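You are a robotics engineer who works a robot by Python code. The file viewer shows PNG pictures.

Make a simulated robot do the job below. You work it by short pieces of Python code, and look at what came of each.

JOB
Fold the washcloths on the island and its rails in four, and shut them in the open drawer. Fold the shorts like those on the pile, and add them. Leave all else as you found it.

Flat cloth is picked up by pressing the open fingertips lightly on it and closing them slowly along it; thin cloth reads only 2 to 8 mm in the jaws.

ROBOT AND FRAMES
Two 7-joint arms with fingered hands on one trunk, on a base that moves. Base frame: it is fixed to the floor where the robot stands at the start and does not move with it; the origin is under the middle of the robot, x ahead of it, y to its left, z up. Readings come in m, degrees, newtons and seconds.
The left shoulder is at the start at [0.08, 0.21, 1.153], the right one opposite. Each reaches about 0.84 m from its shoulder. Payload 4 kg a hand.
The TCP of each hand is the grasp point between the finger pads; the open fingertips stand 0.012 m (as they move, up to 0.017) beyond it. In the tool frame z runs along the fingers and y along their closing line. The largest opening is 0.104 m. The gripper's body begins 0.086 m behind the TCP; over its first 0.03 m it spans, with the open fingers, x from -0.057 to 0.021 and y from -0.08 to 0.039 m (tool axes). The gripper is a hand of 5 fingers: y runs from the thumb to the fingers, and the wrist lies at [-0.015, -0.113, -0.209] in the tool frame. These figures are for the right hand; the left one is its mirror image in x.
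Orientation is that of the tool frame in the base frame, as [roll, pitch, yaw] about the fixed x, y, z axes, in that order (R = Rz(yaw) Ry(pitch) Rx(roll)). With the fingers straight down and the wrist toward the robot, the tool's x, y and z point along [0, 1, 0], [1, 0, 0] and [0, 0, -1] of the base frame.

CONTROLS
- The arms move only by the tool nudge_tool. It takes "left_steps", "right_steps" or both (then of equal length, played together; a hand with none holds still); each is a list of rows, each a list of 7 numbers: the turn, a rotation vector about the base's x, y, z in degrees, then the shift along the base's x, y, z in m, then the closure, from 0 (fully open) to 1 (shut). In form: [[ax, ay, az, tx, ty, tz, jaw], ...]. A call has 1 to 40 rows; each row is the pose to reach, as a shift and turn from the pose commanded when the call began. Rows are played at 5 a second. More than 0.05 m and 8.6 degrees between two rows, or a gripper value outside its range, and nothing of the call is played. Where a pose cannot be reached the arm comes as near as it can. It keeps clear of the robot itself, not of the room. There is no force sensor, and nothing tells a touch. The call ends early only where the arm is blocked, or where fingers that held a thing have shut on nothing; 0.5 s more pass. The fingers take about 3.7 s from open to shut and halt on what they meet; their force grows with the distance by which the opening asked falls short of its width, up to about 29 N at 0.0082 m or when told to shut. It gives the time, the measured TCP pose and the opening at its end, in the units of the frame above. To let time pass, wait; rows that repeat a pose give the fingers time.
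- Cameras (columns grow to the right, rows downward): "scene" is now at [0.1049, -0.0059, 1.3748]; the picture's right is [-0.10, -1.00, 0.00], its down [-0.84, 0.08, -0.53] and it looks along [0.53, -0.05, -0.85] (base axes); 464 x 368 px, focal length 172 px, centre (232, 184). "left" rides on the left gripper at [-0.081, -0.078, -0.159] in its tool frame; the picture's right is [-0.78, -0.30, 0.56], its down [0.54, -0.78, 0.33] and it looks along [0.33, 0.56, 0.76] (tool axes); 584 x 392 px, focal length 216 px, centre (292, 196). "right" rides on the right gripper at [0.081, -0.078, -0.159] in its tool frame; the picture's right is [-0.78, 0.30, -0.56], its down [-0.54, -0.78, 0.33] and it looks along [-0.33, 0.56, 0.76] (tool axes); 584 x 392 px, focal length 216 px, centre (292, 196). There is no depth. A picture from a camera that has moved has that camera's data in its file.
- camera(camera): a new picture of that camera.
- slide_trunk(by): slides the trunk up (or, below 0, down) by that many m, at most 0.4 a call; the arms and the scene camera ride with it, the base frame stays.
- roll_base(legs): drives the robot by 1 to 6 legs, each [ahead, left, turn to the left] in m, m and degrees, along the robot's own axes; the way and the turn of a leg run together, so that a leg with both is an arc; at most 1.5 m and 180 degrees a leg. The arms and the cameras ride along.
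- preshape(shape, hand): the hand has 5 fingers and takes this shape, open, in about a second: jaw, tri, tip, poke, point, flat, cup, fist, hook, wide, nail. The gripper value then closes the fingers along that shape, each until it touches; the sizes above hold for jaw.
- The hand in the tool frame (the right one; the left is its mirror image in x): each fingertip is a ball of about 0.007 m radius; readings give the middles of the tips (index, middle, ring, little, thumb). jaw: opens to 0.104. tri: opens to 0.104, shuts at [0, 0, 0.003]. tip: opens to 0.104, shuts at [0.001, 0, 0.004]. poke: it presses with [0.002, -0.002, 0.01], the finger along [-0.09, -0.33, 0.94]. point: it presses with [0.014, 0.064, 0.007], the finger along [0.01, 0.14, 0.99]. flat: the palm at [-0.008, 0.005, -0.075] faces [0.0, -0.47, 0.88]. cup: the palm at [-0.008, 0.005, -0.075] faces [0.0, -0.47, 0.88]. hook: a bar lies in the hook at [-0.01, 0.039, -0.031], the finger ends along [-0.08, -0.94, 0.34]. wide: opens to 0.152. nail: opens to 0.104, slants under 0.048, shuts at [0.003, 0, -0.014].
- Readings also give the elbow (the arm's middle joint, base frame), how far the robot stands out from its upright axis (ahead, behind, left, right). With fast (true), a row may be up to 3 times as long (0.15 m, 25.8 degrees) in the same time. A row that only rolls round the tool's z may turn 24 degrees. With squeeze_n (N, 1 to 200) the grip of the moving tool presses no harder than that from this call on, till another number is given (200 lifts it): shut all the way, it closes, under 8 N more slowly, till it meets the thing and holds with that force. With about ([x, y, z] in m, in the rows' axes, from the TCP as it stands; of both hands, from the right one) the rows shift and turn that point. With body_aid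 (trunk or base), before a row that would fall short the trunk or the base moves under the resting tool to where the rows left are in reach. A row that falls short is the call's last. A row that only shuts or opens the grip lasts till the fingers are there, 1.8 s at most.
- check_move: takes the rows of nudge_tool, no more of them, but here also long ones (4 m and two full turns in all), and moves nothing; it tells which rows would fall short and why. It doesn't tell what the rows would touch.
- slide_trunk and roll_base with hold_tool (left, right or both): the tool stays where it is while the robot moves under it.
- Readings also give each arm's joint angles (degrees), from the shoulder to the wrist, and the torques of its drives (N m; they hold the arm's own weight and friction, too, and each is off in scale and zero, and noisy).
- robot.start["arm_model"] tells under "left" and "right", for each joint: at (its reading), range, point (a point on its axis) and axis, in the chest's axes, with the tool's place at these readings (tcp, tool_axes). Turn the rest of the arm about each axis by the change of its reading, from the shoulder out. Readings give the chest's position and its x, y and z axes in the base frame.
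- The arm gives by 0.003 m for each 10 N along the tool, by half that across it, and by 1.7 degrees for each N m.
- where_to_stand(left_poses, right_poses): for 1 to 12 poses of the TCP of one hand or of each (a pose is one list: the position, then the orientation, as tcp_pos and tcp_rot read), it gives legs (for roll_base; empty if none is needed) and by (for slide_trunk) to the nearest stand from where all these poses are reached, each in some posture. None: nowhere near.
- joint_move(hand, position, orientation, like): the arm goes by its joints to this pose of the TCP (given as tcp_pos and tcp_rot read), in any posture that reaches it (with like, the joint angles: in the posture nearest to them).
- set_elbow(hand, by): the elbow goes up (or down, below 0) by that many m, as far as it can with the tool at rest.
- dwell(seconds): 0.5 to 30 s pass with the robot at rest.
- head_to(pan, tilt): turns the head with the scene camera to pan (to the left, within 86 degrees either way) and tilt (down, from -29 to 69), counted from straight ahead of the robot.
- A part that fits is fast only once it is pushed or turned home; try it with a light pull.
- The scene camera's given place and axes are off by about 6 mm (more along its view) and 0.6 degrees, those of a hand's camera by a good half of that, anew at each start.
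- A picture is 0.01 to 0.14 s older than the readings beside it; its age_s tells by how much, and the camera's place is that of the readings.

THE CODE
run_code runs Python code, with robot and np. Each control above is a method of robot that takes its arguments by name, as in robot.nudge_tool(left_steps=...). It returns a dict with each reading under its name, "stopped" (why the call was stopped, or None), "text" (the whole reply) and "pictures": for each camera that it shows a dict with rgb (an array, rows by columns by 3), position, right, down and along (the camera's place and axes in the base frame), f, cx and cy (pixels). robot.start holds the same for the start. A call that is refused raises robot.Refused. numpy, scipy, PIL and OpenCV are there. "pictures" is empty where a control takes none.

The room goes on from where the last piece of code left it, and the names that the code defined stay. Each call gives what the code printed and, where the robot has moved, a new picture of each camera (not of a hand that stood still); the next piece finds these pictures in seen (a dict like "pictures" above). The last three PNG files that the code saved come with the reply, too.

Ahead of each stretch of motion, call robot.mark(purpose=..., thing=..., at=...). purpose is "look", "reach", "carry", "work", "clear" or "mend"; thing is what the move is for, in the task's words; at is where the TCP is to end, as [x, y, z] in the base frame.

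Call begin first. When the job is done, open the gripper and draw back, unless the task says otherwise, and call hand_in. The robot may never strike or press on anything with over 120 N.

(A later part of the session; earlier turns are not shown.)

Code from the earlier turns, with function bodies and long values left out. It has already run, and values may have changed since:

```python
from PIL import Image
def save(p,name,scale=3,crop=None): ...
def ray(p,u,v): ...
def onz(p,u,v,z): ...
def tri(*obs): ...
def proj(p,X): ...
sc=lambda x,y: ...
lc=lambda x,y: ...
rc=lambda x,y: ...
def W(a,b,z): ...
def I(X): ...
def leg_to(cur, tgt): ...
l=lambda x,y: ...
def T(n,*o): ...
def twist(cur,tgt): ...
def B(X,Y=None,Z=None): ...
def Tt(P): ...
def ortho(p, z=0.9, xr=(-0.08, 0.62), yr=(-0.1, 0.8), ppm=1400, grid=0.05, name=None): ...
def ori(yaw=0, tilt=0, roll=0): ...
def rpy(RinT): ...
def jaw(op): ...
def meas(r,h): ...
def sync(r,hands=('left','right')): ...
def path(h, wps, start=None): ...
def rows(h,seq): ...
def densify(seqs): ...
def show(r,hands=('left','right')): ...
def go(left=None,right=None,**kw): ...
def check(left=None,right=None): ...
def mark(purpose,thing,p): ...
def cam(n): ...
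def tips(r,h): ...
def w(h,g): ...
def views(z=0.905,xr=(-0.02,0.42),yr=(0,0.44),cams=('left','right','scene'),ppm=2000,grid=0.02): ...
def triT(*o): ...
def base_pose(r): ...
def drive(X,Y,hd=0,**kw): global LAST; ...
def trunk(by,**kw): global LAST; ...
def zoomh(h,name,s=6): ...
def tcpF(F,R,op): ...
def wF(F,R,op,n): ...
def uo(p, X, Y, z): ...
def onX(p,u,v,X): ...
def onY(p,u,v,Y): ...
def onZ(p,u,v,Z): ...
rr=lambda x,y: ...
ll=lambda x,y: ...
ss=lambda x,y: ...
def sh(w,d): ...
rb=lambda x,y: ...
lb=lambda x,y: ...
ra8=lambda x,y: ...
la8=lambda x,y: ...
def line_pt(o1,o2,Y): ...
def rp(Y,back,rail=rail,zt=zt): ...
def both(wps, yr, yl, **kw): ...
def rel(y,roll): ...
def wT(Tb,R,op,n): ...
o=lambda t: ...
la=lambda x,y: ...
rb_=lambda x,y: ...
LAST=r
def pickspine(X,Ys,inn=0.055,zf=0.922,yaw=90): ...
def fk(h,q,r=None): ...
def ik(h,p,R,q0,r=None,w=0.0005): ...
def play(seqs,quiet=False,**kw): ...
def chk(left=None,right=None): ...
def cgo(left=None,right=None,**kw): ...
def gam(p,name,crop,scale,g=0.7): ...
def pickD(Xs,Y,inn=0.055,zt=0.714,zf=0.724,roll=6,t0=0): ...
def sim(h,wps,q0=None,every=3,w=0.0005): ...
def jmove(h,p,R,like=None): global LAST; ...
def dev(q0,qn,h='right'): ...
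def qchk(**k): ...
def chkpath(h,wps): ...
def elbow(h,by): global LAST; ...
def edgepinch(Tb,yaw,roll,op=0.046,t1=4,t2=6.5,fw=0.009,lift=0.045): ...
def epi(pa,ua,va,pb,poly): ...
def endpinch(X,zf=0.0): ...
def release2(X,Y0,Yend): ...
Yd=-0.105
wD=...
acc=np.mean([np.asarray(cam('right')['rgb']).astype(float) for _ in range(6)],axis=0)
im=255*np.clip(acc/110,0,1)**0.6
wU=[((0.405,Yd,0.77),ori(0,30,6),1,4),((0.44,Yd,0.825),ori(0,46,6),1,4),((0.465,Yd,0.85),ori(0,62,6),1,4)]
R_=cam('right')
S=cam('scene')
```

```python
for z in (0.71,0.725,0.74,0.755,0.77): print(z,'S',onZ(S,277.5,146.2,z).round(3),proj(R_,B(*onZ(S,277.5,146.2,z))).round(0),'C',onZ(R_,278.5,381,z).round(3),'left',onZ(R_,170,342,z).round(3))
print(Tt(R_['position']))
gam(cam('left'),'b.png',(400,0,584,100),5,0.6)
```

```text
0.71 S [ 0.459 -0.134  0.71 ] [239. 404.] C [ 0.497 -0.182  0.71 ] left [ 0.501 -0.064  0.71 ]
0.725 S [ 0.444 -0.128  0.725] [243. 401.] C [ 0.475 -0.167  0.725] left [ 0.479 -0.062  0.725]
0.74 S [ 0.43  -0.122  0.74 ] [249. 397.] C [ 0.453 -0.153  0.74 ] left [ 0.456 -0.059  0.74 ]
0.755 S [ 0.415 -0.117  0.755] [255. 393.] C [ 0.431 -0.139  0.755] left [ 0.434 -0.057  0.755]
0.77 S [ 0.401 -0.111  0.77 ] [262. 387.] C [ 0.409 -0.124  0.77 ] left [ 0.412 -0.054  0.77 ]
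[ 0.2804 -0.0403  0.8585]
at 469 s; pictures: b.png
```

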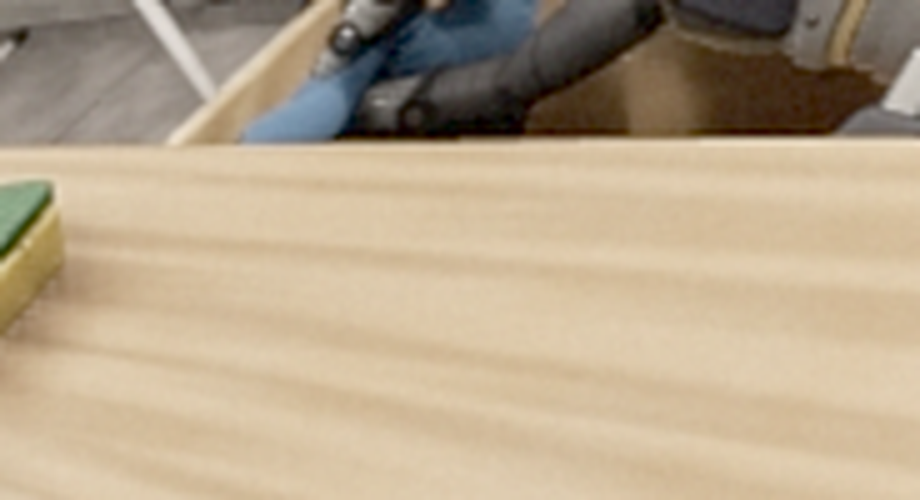

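```python
wU=[((0.495,-0.122,0.83),ori(0,50,2),1,4),((0.497,-0.124,0.793),ori(0,46,2),1,4),((0.465,-0.110,0.788),ori(0,44,4),1,4),((0.425,-0.098,0.783),ori(0,40,6),1,5)]
sim('right',wU,every=4)
r=cgo(right=wU,squeeze_n=6)
R_=cam('right');S=cam('scene')
gam(S,'a.png',(230,100,340,210),8,0.6);gam(R_,'c.png',(100,120,400,392),3.5,0.5)
```

```text
[ 0.5  -0.12  0.83] [  9.  49. -15.  21.  -5.  18.  17.] 0.0 elb [-0.03 -0.13  0.96] wr [ 0.26 -0.14  0.88]
[ 0.5  -0.12  0.79] [  6.  56. -15.   3.  -4.  25.  17.] 0.0 elb [ 0.   -0.12  0.99] wr [ 0.27 -0.15  0.86]
[ 0.46 -0.11  0.79] [ 11.  43. -22.  28.  -7.  12.  24.] 0.0 elb [-0.05 -0.14  0.94] wr [ 0.24 -0.14  0.86]
[ 0.43 -0.1   0.78] [ 20.  36. -34.  44.  -7.   3.  31.] 0.0 elb [-0.09 -0.16  0.92] wr [ 0.21 -0.13  0.87]
[ 0.42 -0.1   0.78] [ 22.  36. -38.  45.  -6.   1.  32.] 0.0 elb [-0.09 -0.16  0.92] wr [ 0.21 -0.13  0.87]
right T [ 0.4243 -0.0974  0.7833] err mm [-0.7  0.6  0.3] rot err [ 0.1 -0.   0.1] open 0.0077 q [ 23.  36. -39.  46.  -7.   1.  34.] elbow [-0.09 -0.17  0.92]
at 473 s; pictures: scene, right, a.png, c.png
```

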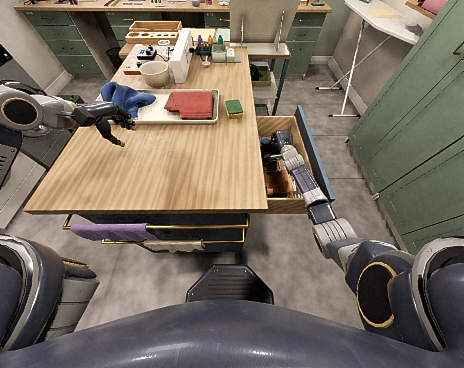

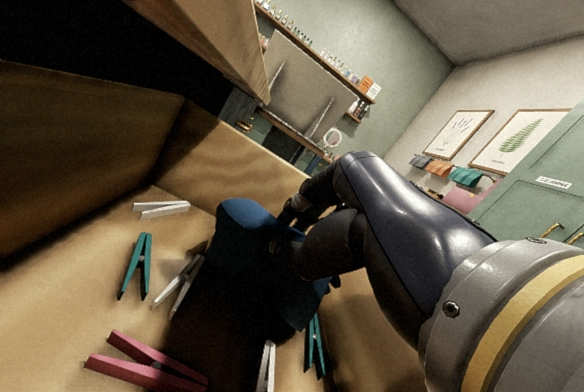

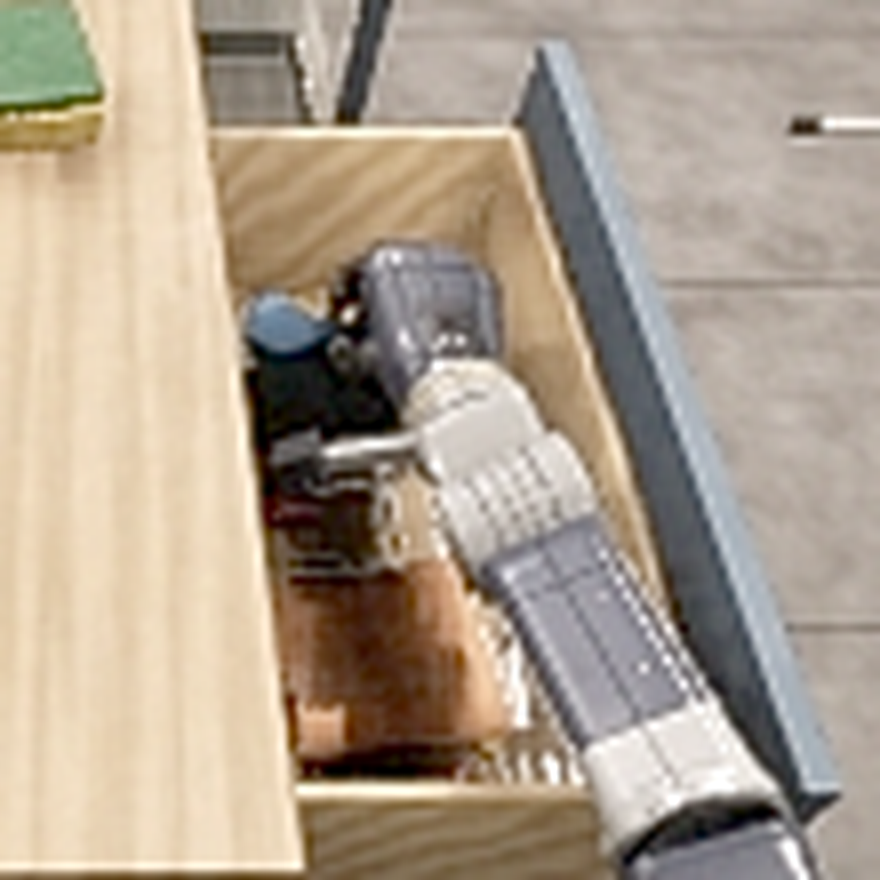

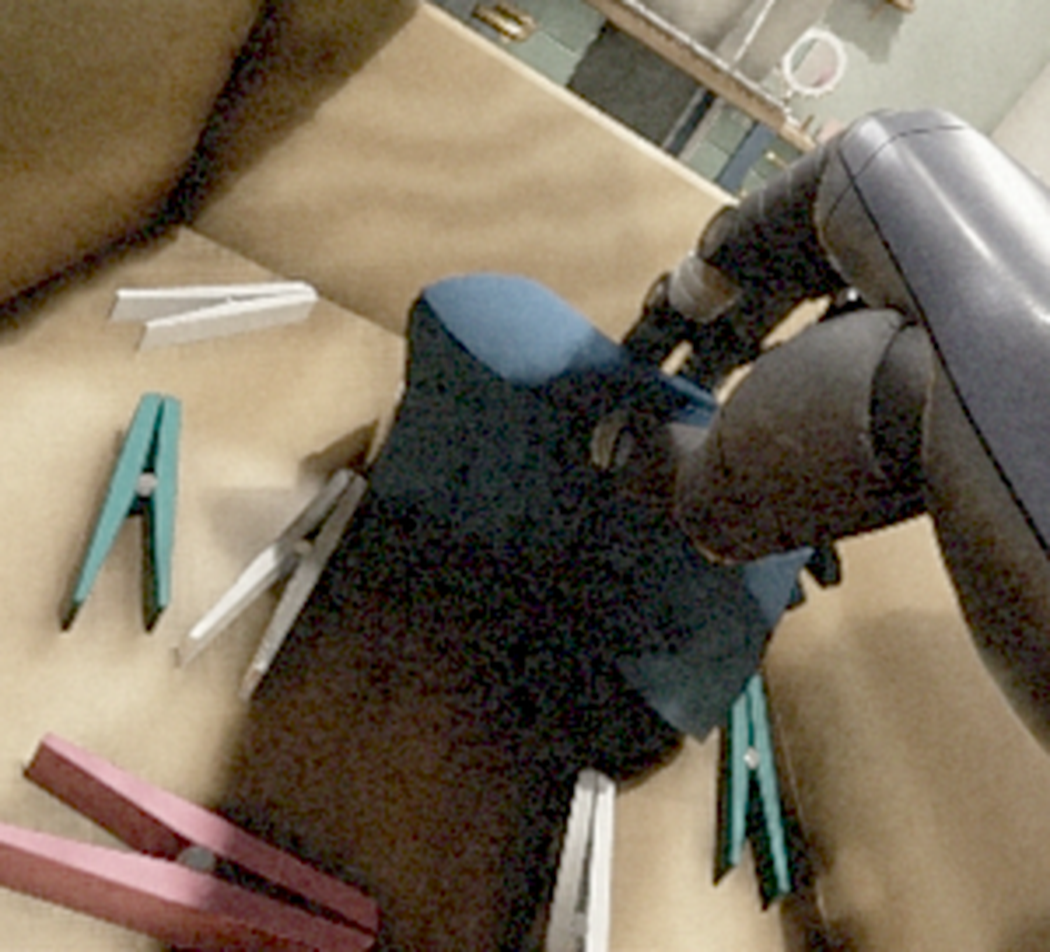

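```python
def avg(n,k=12):
    ps=[cam(n) for _ in range(k)]; p=dict(ps[-1]); p['rgb']=np.mean([np.asarray(x['rgb']).astype(float) for x in ps],axis=0); return p
def bright(p,name,crop,scale,top=90,g=0.6):
    im=255*np.clip(np.asarray(p['rgb']).astype(float)/top,0,1)**g
    im=Image.fromarray(im.astype('uint8')).crop(crop); im.resize((int(im.width*scale),int(im.height*scale)),Image.LANCZOS).save(name)
Ra=avg('right'); bright(Ra,'a.png',(170,190,350,360),6,60)
print([onZ(Ra,100+700/3.5,120+740/3.5,z).round(3) for z in (0.68,0.70,0.72)])
```

```text
[array([ 0.433, -0.179,  0.68 ]), array([ 0.413, -0.163,  0.7  ]), array([ 0.393, -0.147,  0.72 ])]
at 473 s; pictures: a.png
```

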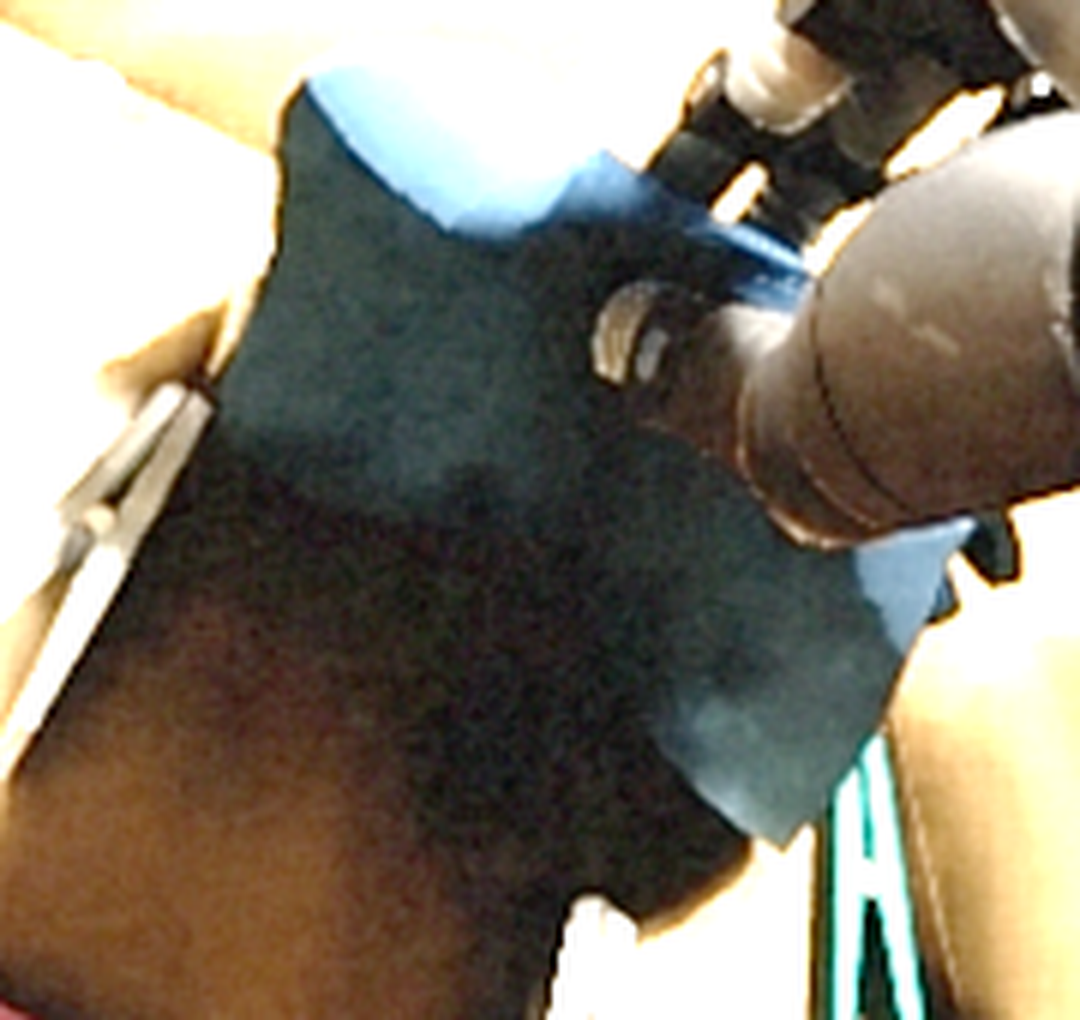

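```python
wU=[((0.385,-0.099,0.776),ori(0,35,6),1,4),((0.358,-0.102,0.755),ori(0,29,6),1,4)]
r=cgo(right=wU,squeeze_n=6)
Ra=avg('right'); bright(Ra,'a.png',(170,150,370,350),5,90); gam(Ra,'b.png',(100,100,400,392),3.5,0.5)
```

```text
right T [ 0.3576 -0.1016  0.7549] err mm [-0.4  0.4 -0.1] rot err [-0.   0.   0.2] open 0.0077 q [ 42.  33. -65.  62.   6. -14.  33.] elbow [-0.13 -0.21  0.92]
at 475 s; pictures: scene, right, a.png, b.png
```

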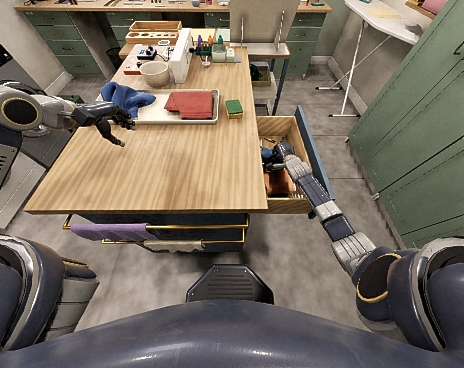

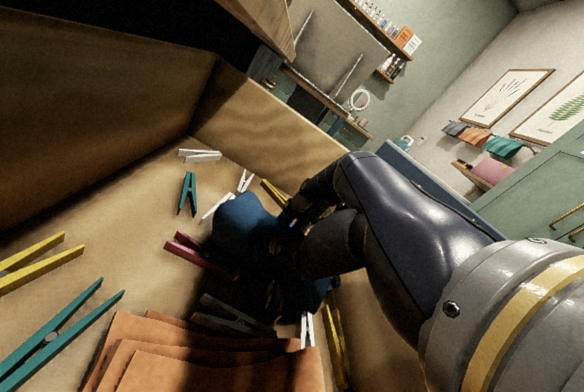

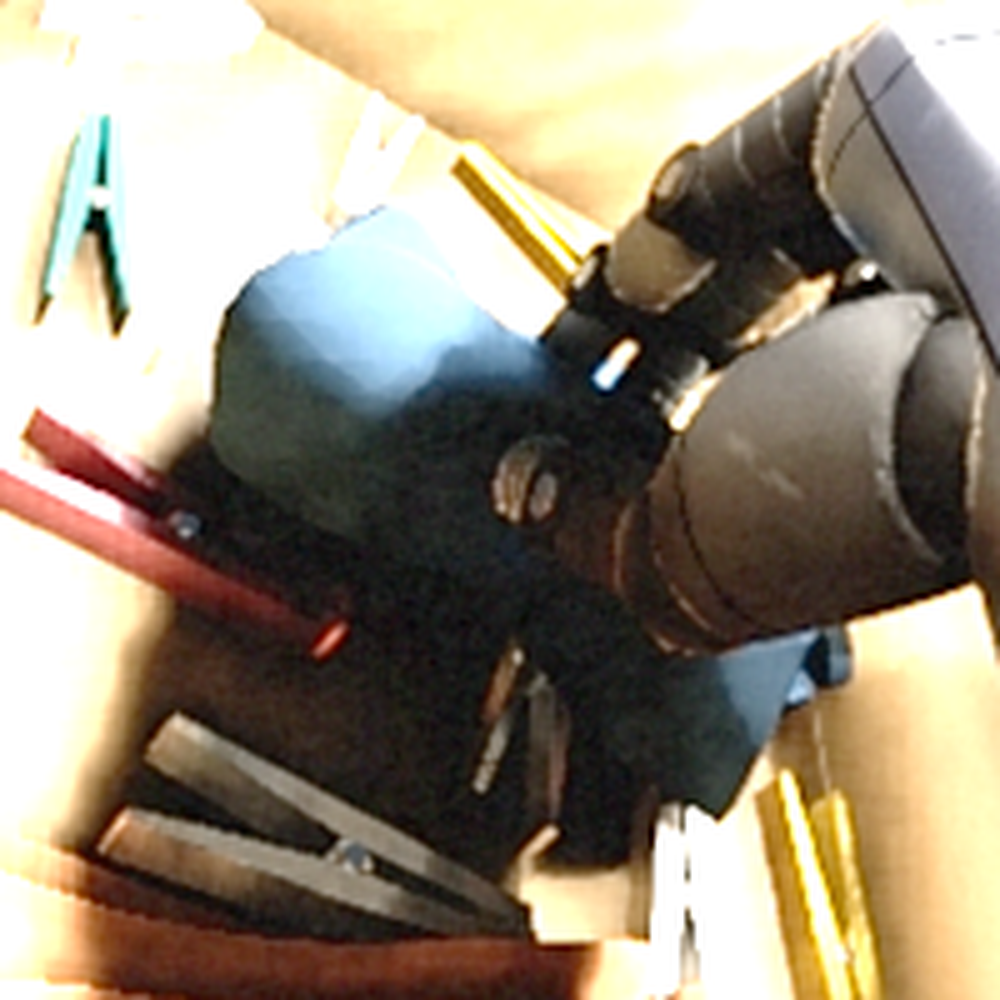

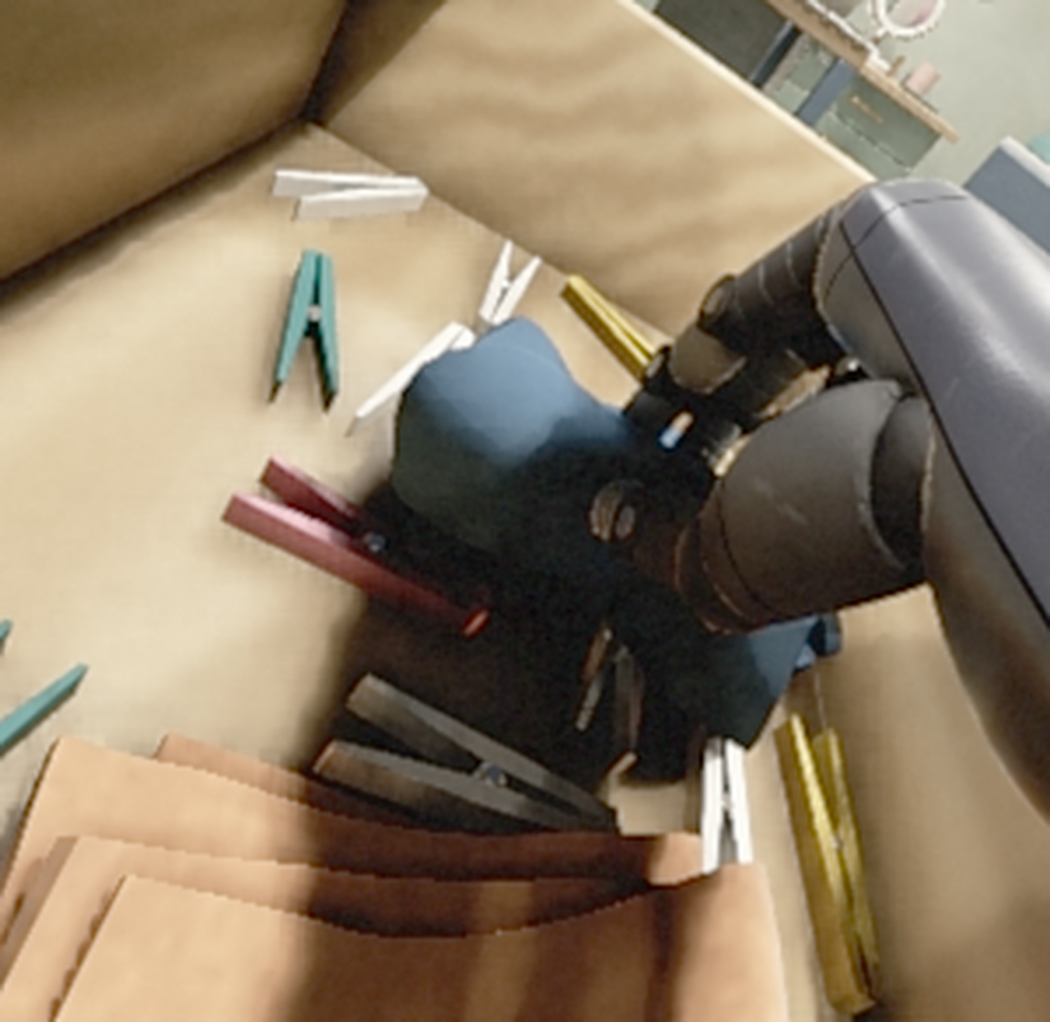

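```python
mark('mend','blue washcloth',(0.235,0.085,0.937))
wU=[((0.385,-0.102,0.83),ori(0,30,6),1,4),((0.375,-0.105,0.95),ori(8,28,6),1,6),((0.29,-0.10,0.995),ori(48,24,3),1,7),((0.238,-0.065,0.975),ori(88,20,0),1,7),((0.235,-0.01,0.955),ori(90,10,0),1,5),((0.235,0.04,0.945),ori(90,0,0),1,4),((0.235,0.08,0.938),ori(90,-8,0),1,4)]
sim('right',wU,every=4); print(chkpath('right',wU))
```

```text
[ 0.38 -0.1   0.83] [ 41.  42. -65.  67.  12. -23.  33.] 0.0 elb [-0.1  -0.23  0.95] wr [ 0.18 -0.14  0.95]
[ 0.38 -0.1   0.92] [ 46.  55. -71.  76.  33. -33.  25.] 0.0 elb [-0.09 -0.28  1.  ] wr [ 0.19 -0.16  1.05]
[ 0.36 -0.1   0.97] [ 51.  64. -72.  78.  68. -36.  -3.] 0.0 elb [-0.09 -0.31  1.04] wr [ 0.19 -0.2   1.1 ]
[ 0.3  -0.1   0.99] [ 55.  65. -65.  77.  96. -55. -37.] 0.0 elb [-0.1  -0.32  1.04] wr [ 0.18 -0.25  1.14]
[ 0.26 -0.09  0.99] [ 51.  67. -61.  69. 108. -74. -59.] 0.0 elb [-0.08 -0.31  1.05] wr [ 0.2  -0.27  1.14]
[ 0.24 -0.06  0.98] [ 42.  70. -62.  57. 114. -89. -76.] 0.0 elb [-0.04 -0.29  1.06] wr [ 0.25 -0.24  1.13]
[ 0.24 -0.02  0.96] [ 38.  71. -66.  62. 108. -85. -70.] 0.0 elb [-0.03 -0.28  1.07] wr [ 0.25 -0.18  1.14]
[0.24 0.03 0.95] [ 30.  75. -71.  64. 102. -80. -61.] 0.0 elb [ 0.   -0.25  1.09] wr [ 0.25 -0.09  1.15]
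[0.24 0.08 0.94] [ 21.  79. -75.  63.  97. -79. -52.] 0.0 elb [ 0.03 -0.21  1.11] wr [ 0.25 -0.02  1.16]
[0.24 0.08 0.94] [ 19.  79. -75.  62.  96. -79. -51.] 0.0 elb [ 0.03 -0.21  1.12] wr [ 0.25 -0.    1.16]
(True, 'every row is in reach\nright fingertips at the last pose, as now bent (base frame): [[0.827, 0.153, 0.933], [0.829, 0.136, 0.934], [0.832, 0.')
at 475 s; pictures: scene
```

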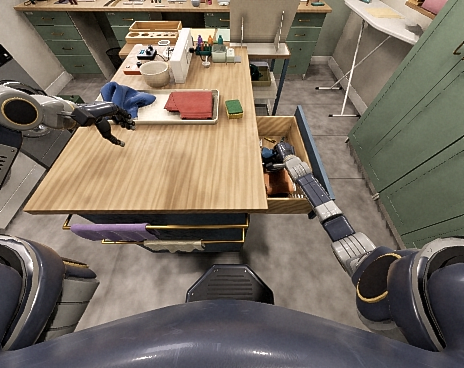

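```python
r=go(right=wU,squeeze_n=8)
R_=cam('right');L=cam('left');S=cam('scene')
ortho(S,0.912,(0.10,0.36),(-0.08,0.20),3000,0.02,'a.png')
gam(L,'b.png',(380,0,584,170),5,0.6);ortho(R_,0.912,(0.10,0.36),(-0.08,0.20),3000,0.02,'c.png')
```

```text
right T [0.2355 0.0814 0.9391] err mm [0.5 1.4 1.1] rot err [ 0.1 -0.1 -0.1] open 0.005 q [ 20.  83. -82.  63. 102. -75. -51.] elbow [ 0.03 -0.22  1.14]
at 483 s; pictures: scene, right, a.png, b.png, c.png
```

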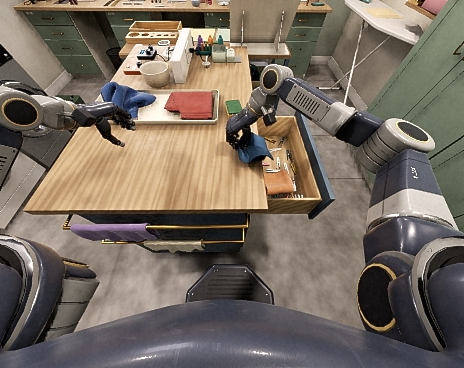

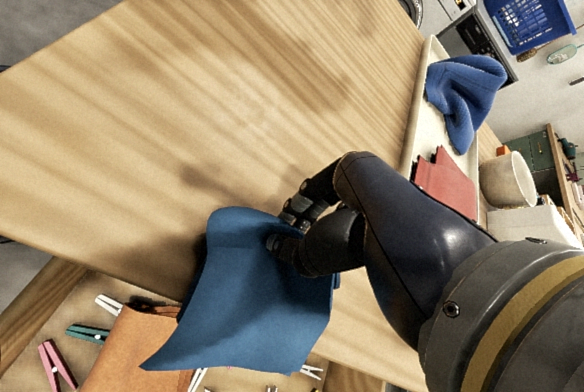

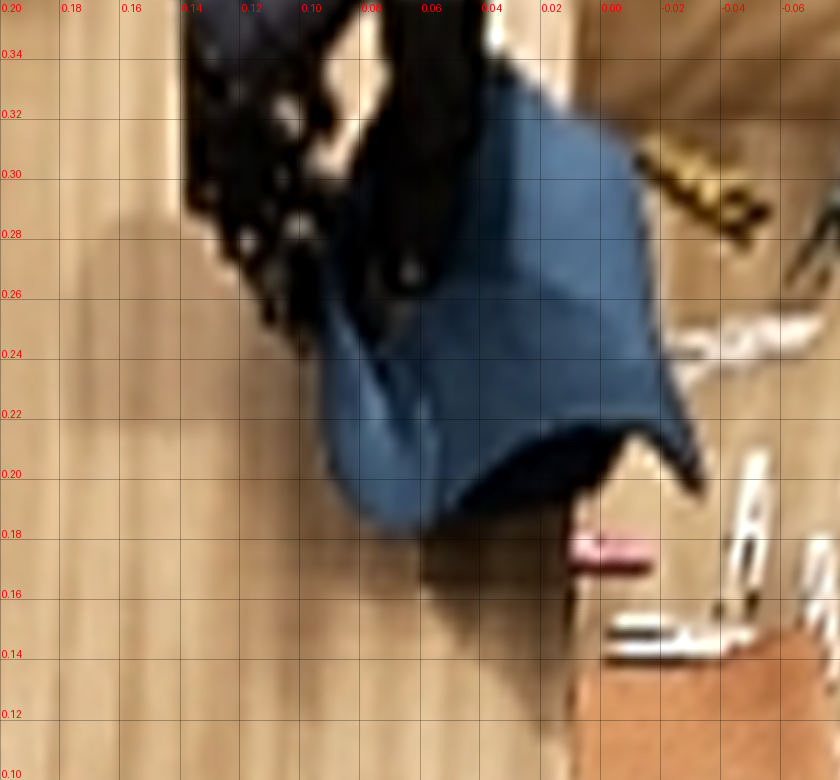

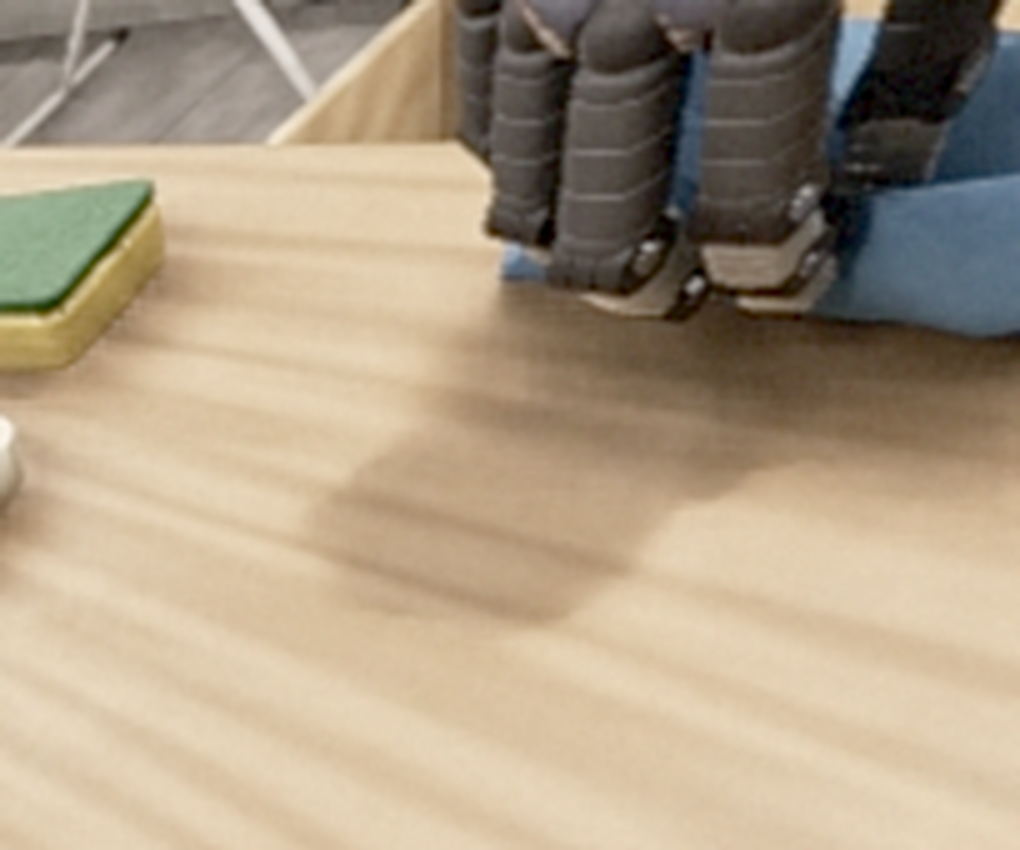

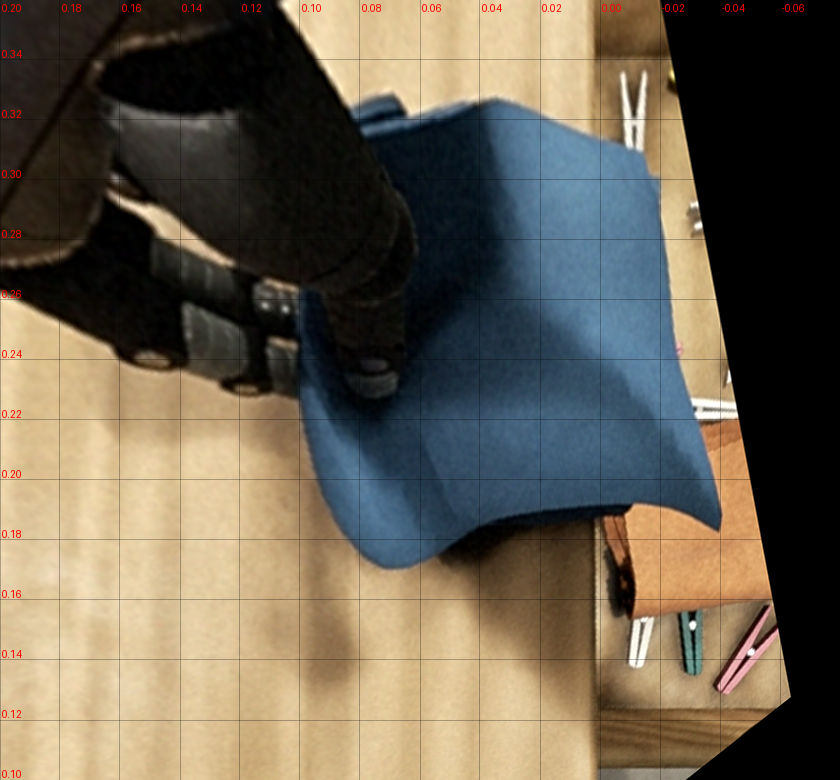

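```python
X=0.235
wR=[((X,0.081,0.934),ori(90,-8,0),1,2),wT((X,0.072,0.938),ori(90,-8,0),0.022,4),wT((X,0.076,0.942),ori(90,-8,0),0.05,4),wT((X,0.078,0.975),ori(90,-2,0),0.055,3),((X+0.005,0.02,1.0),ori(90,18,0),jaw(0.06),5),((X+0.008,-0.07,0.955),ori(88,35,0),jaw(0.06),6)]
r=cgo(right=wR,squeeze_n=8)
R_=cam('right');L=cam('left');S=cam('scene')
ortho(S,0.912,(0.10,0.36),(-0.08,0.20),3000,0.02,'a.png')
gam(L,'b.png',(380,0,584,170),5,0.6);gam(R_,'c.png',(170,110,350,300),5.5,0.6)
```

```text
right T [ 0.243  -0.07    0.9552] err mm [-0.   0.   0.2] rot err [ 0.1 -0.1  0. ] open 0.0592 q [ 42.  65. -60.  47. 124. -92. -88.] elbow [-0.05 -0.28  1.04]
at 488 s; pictures: scene, right, a.png, b.png, c.png
```

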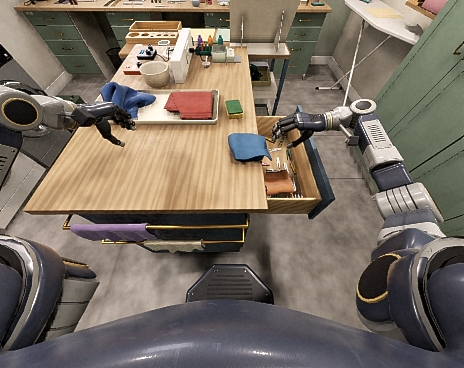

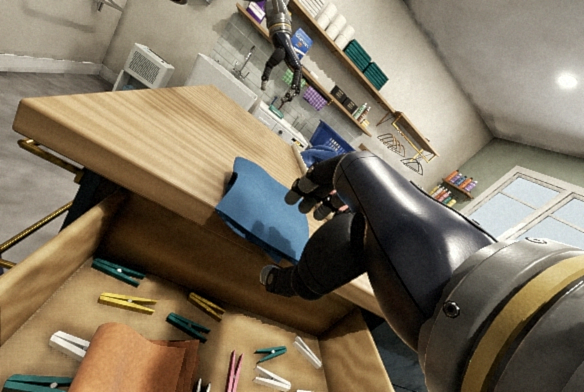

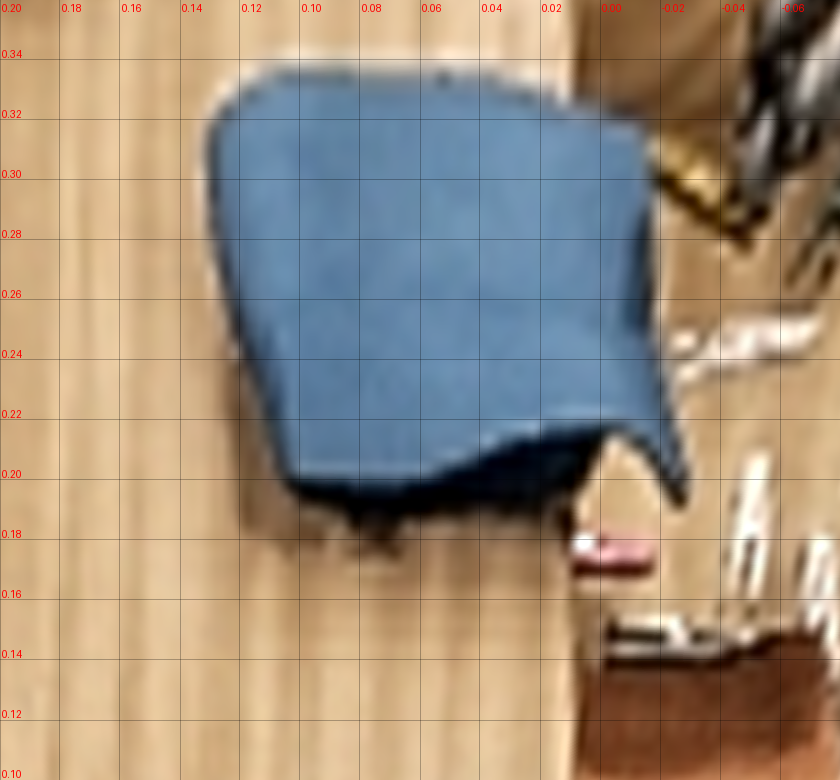

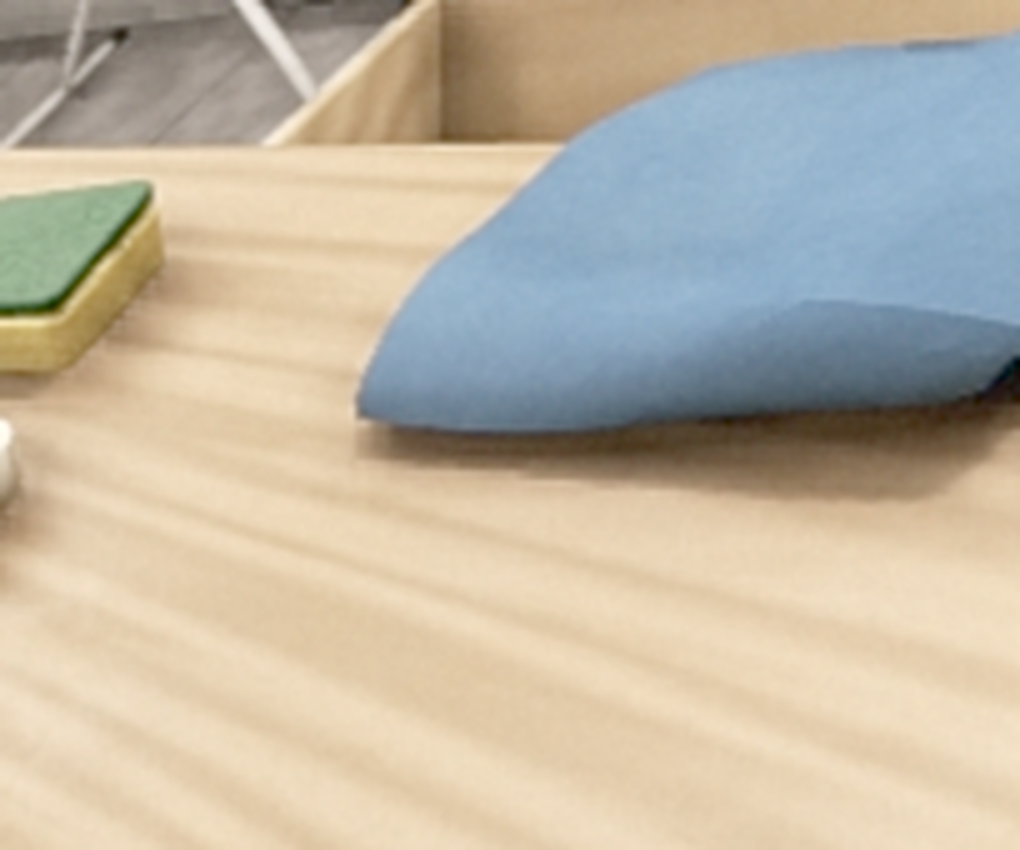

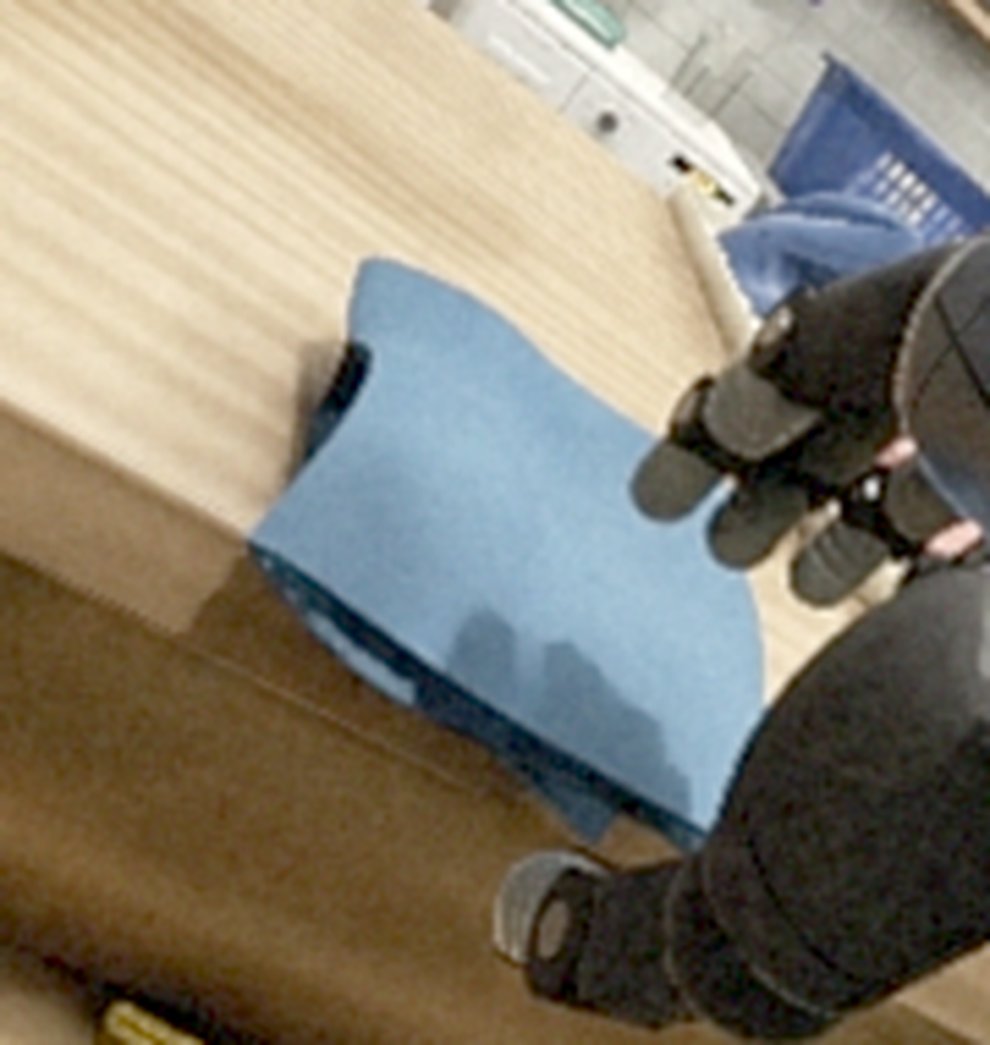

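```python
Ra=avg('right'); bright(Ra,'a.png',(200,145,320,275),8,170,0.6)
Sa=avg('scene'); bright(Sa,'b.png',(220,125,285,175),15,170,0.6)
save(avg('left',4),'c.png',2)
```

```text
at 488 s; pictures: a.png, b.png, c.png
```

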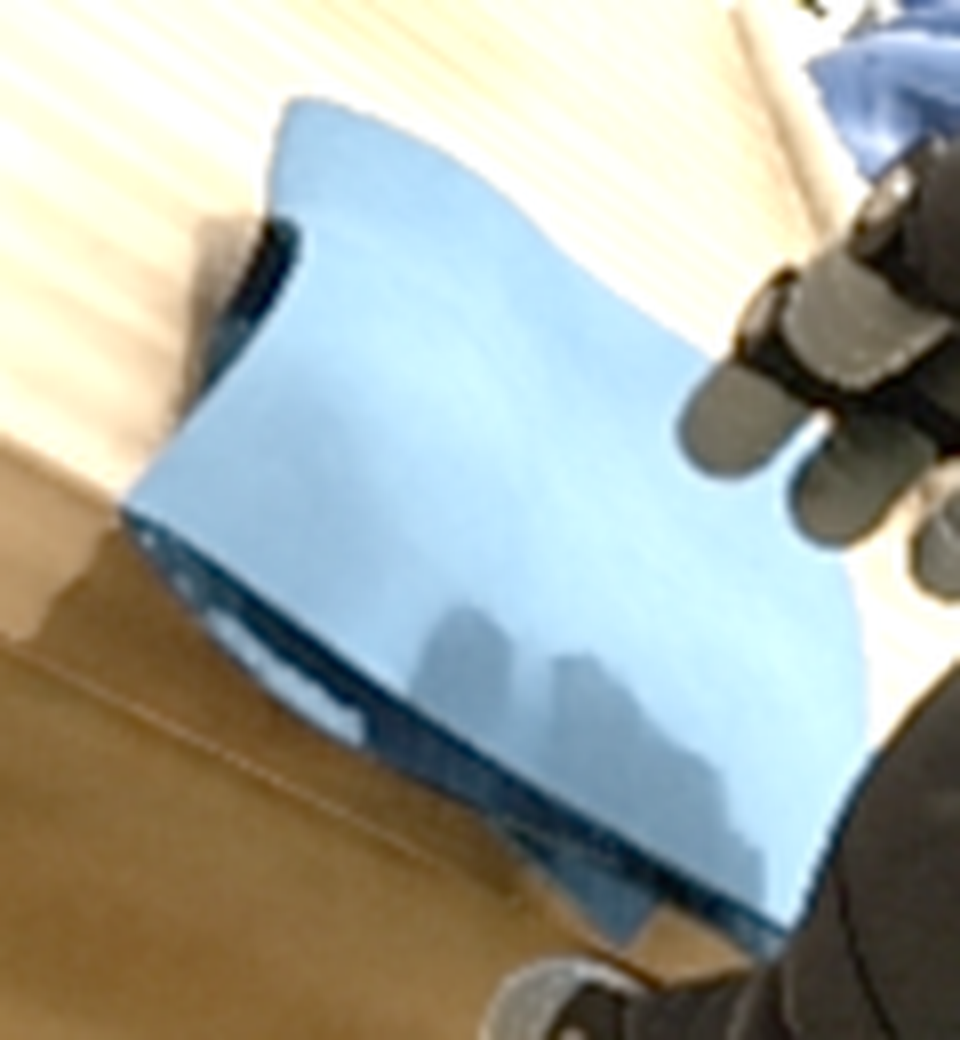

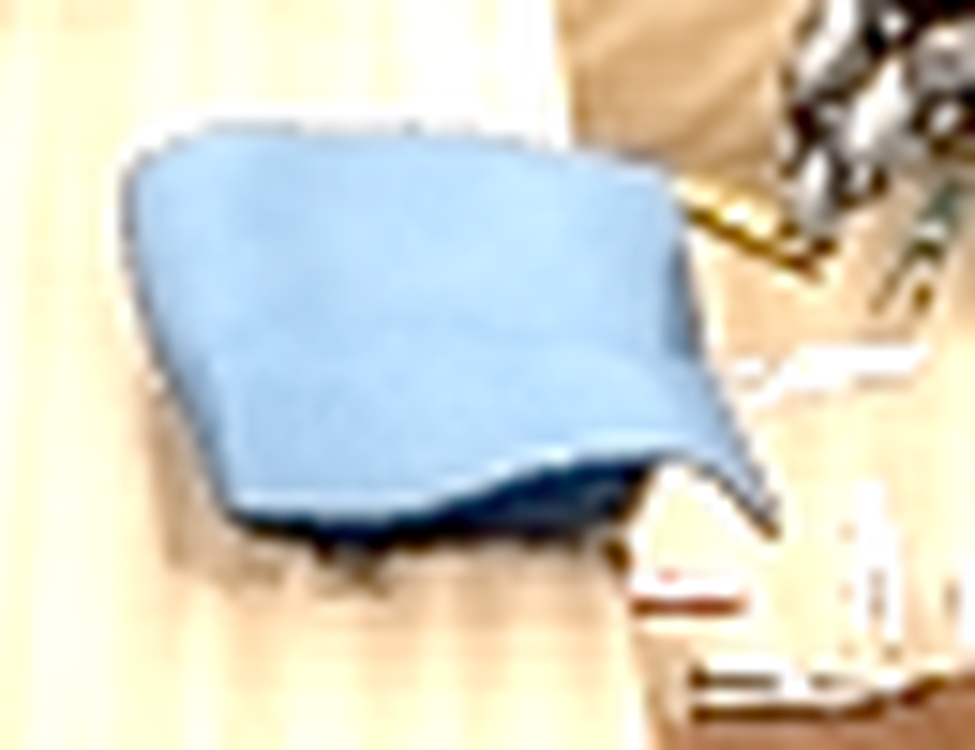

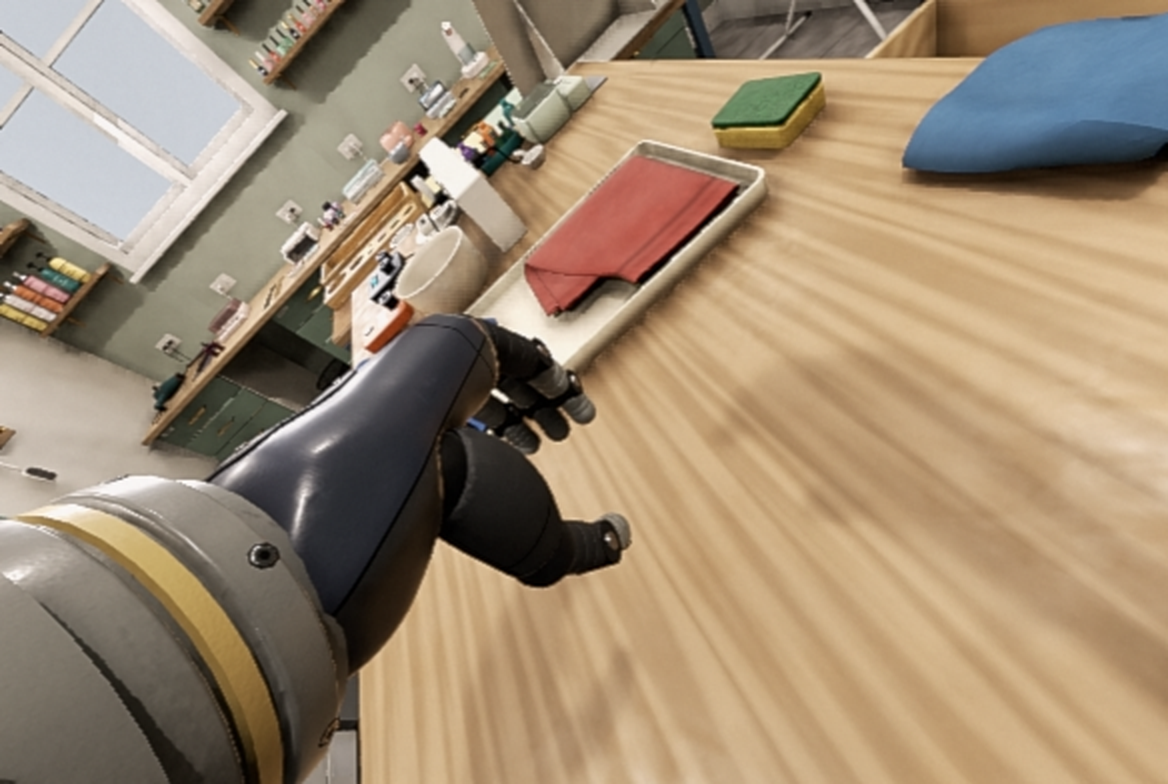

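```python
mark('look','blue washcloth',(0.265,-0.065,0.925))
r=cgo(right=[((0.265,-0.065,0.925),ori(84,54,0),jaw(0.06),6)],squeeze_n=8)
Ra=avg('right'); bright(Ra,'a.png',(190,140,330,290),7,150,0.55); save(Ra,'b.png',2)
```

```text
right T [ 0.2656 -0.0645  0.9249] err mm [ 0.6  0.5 -0.1] rot err [ 0.   0.  -0.1] open 0.0592 q [  34.   59.  -52.   26.  133.  -98. -103.] elbow [-0.04 -0.24  1.01]
at 490 s; pictures: scene, right, a.png, b.png
```

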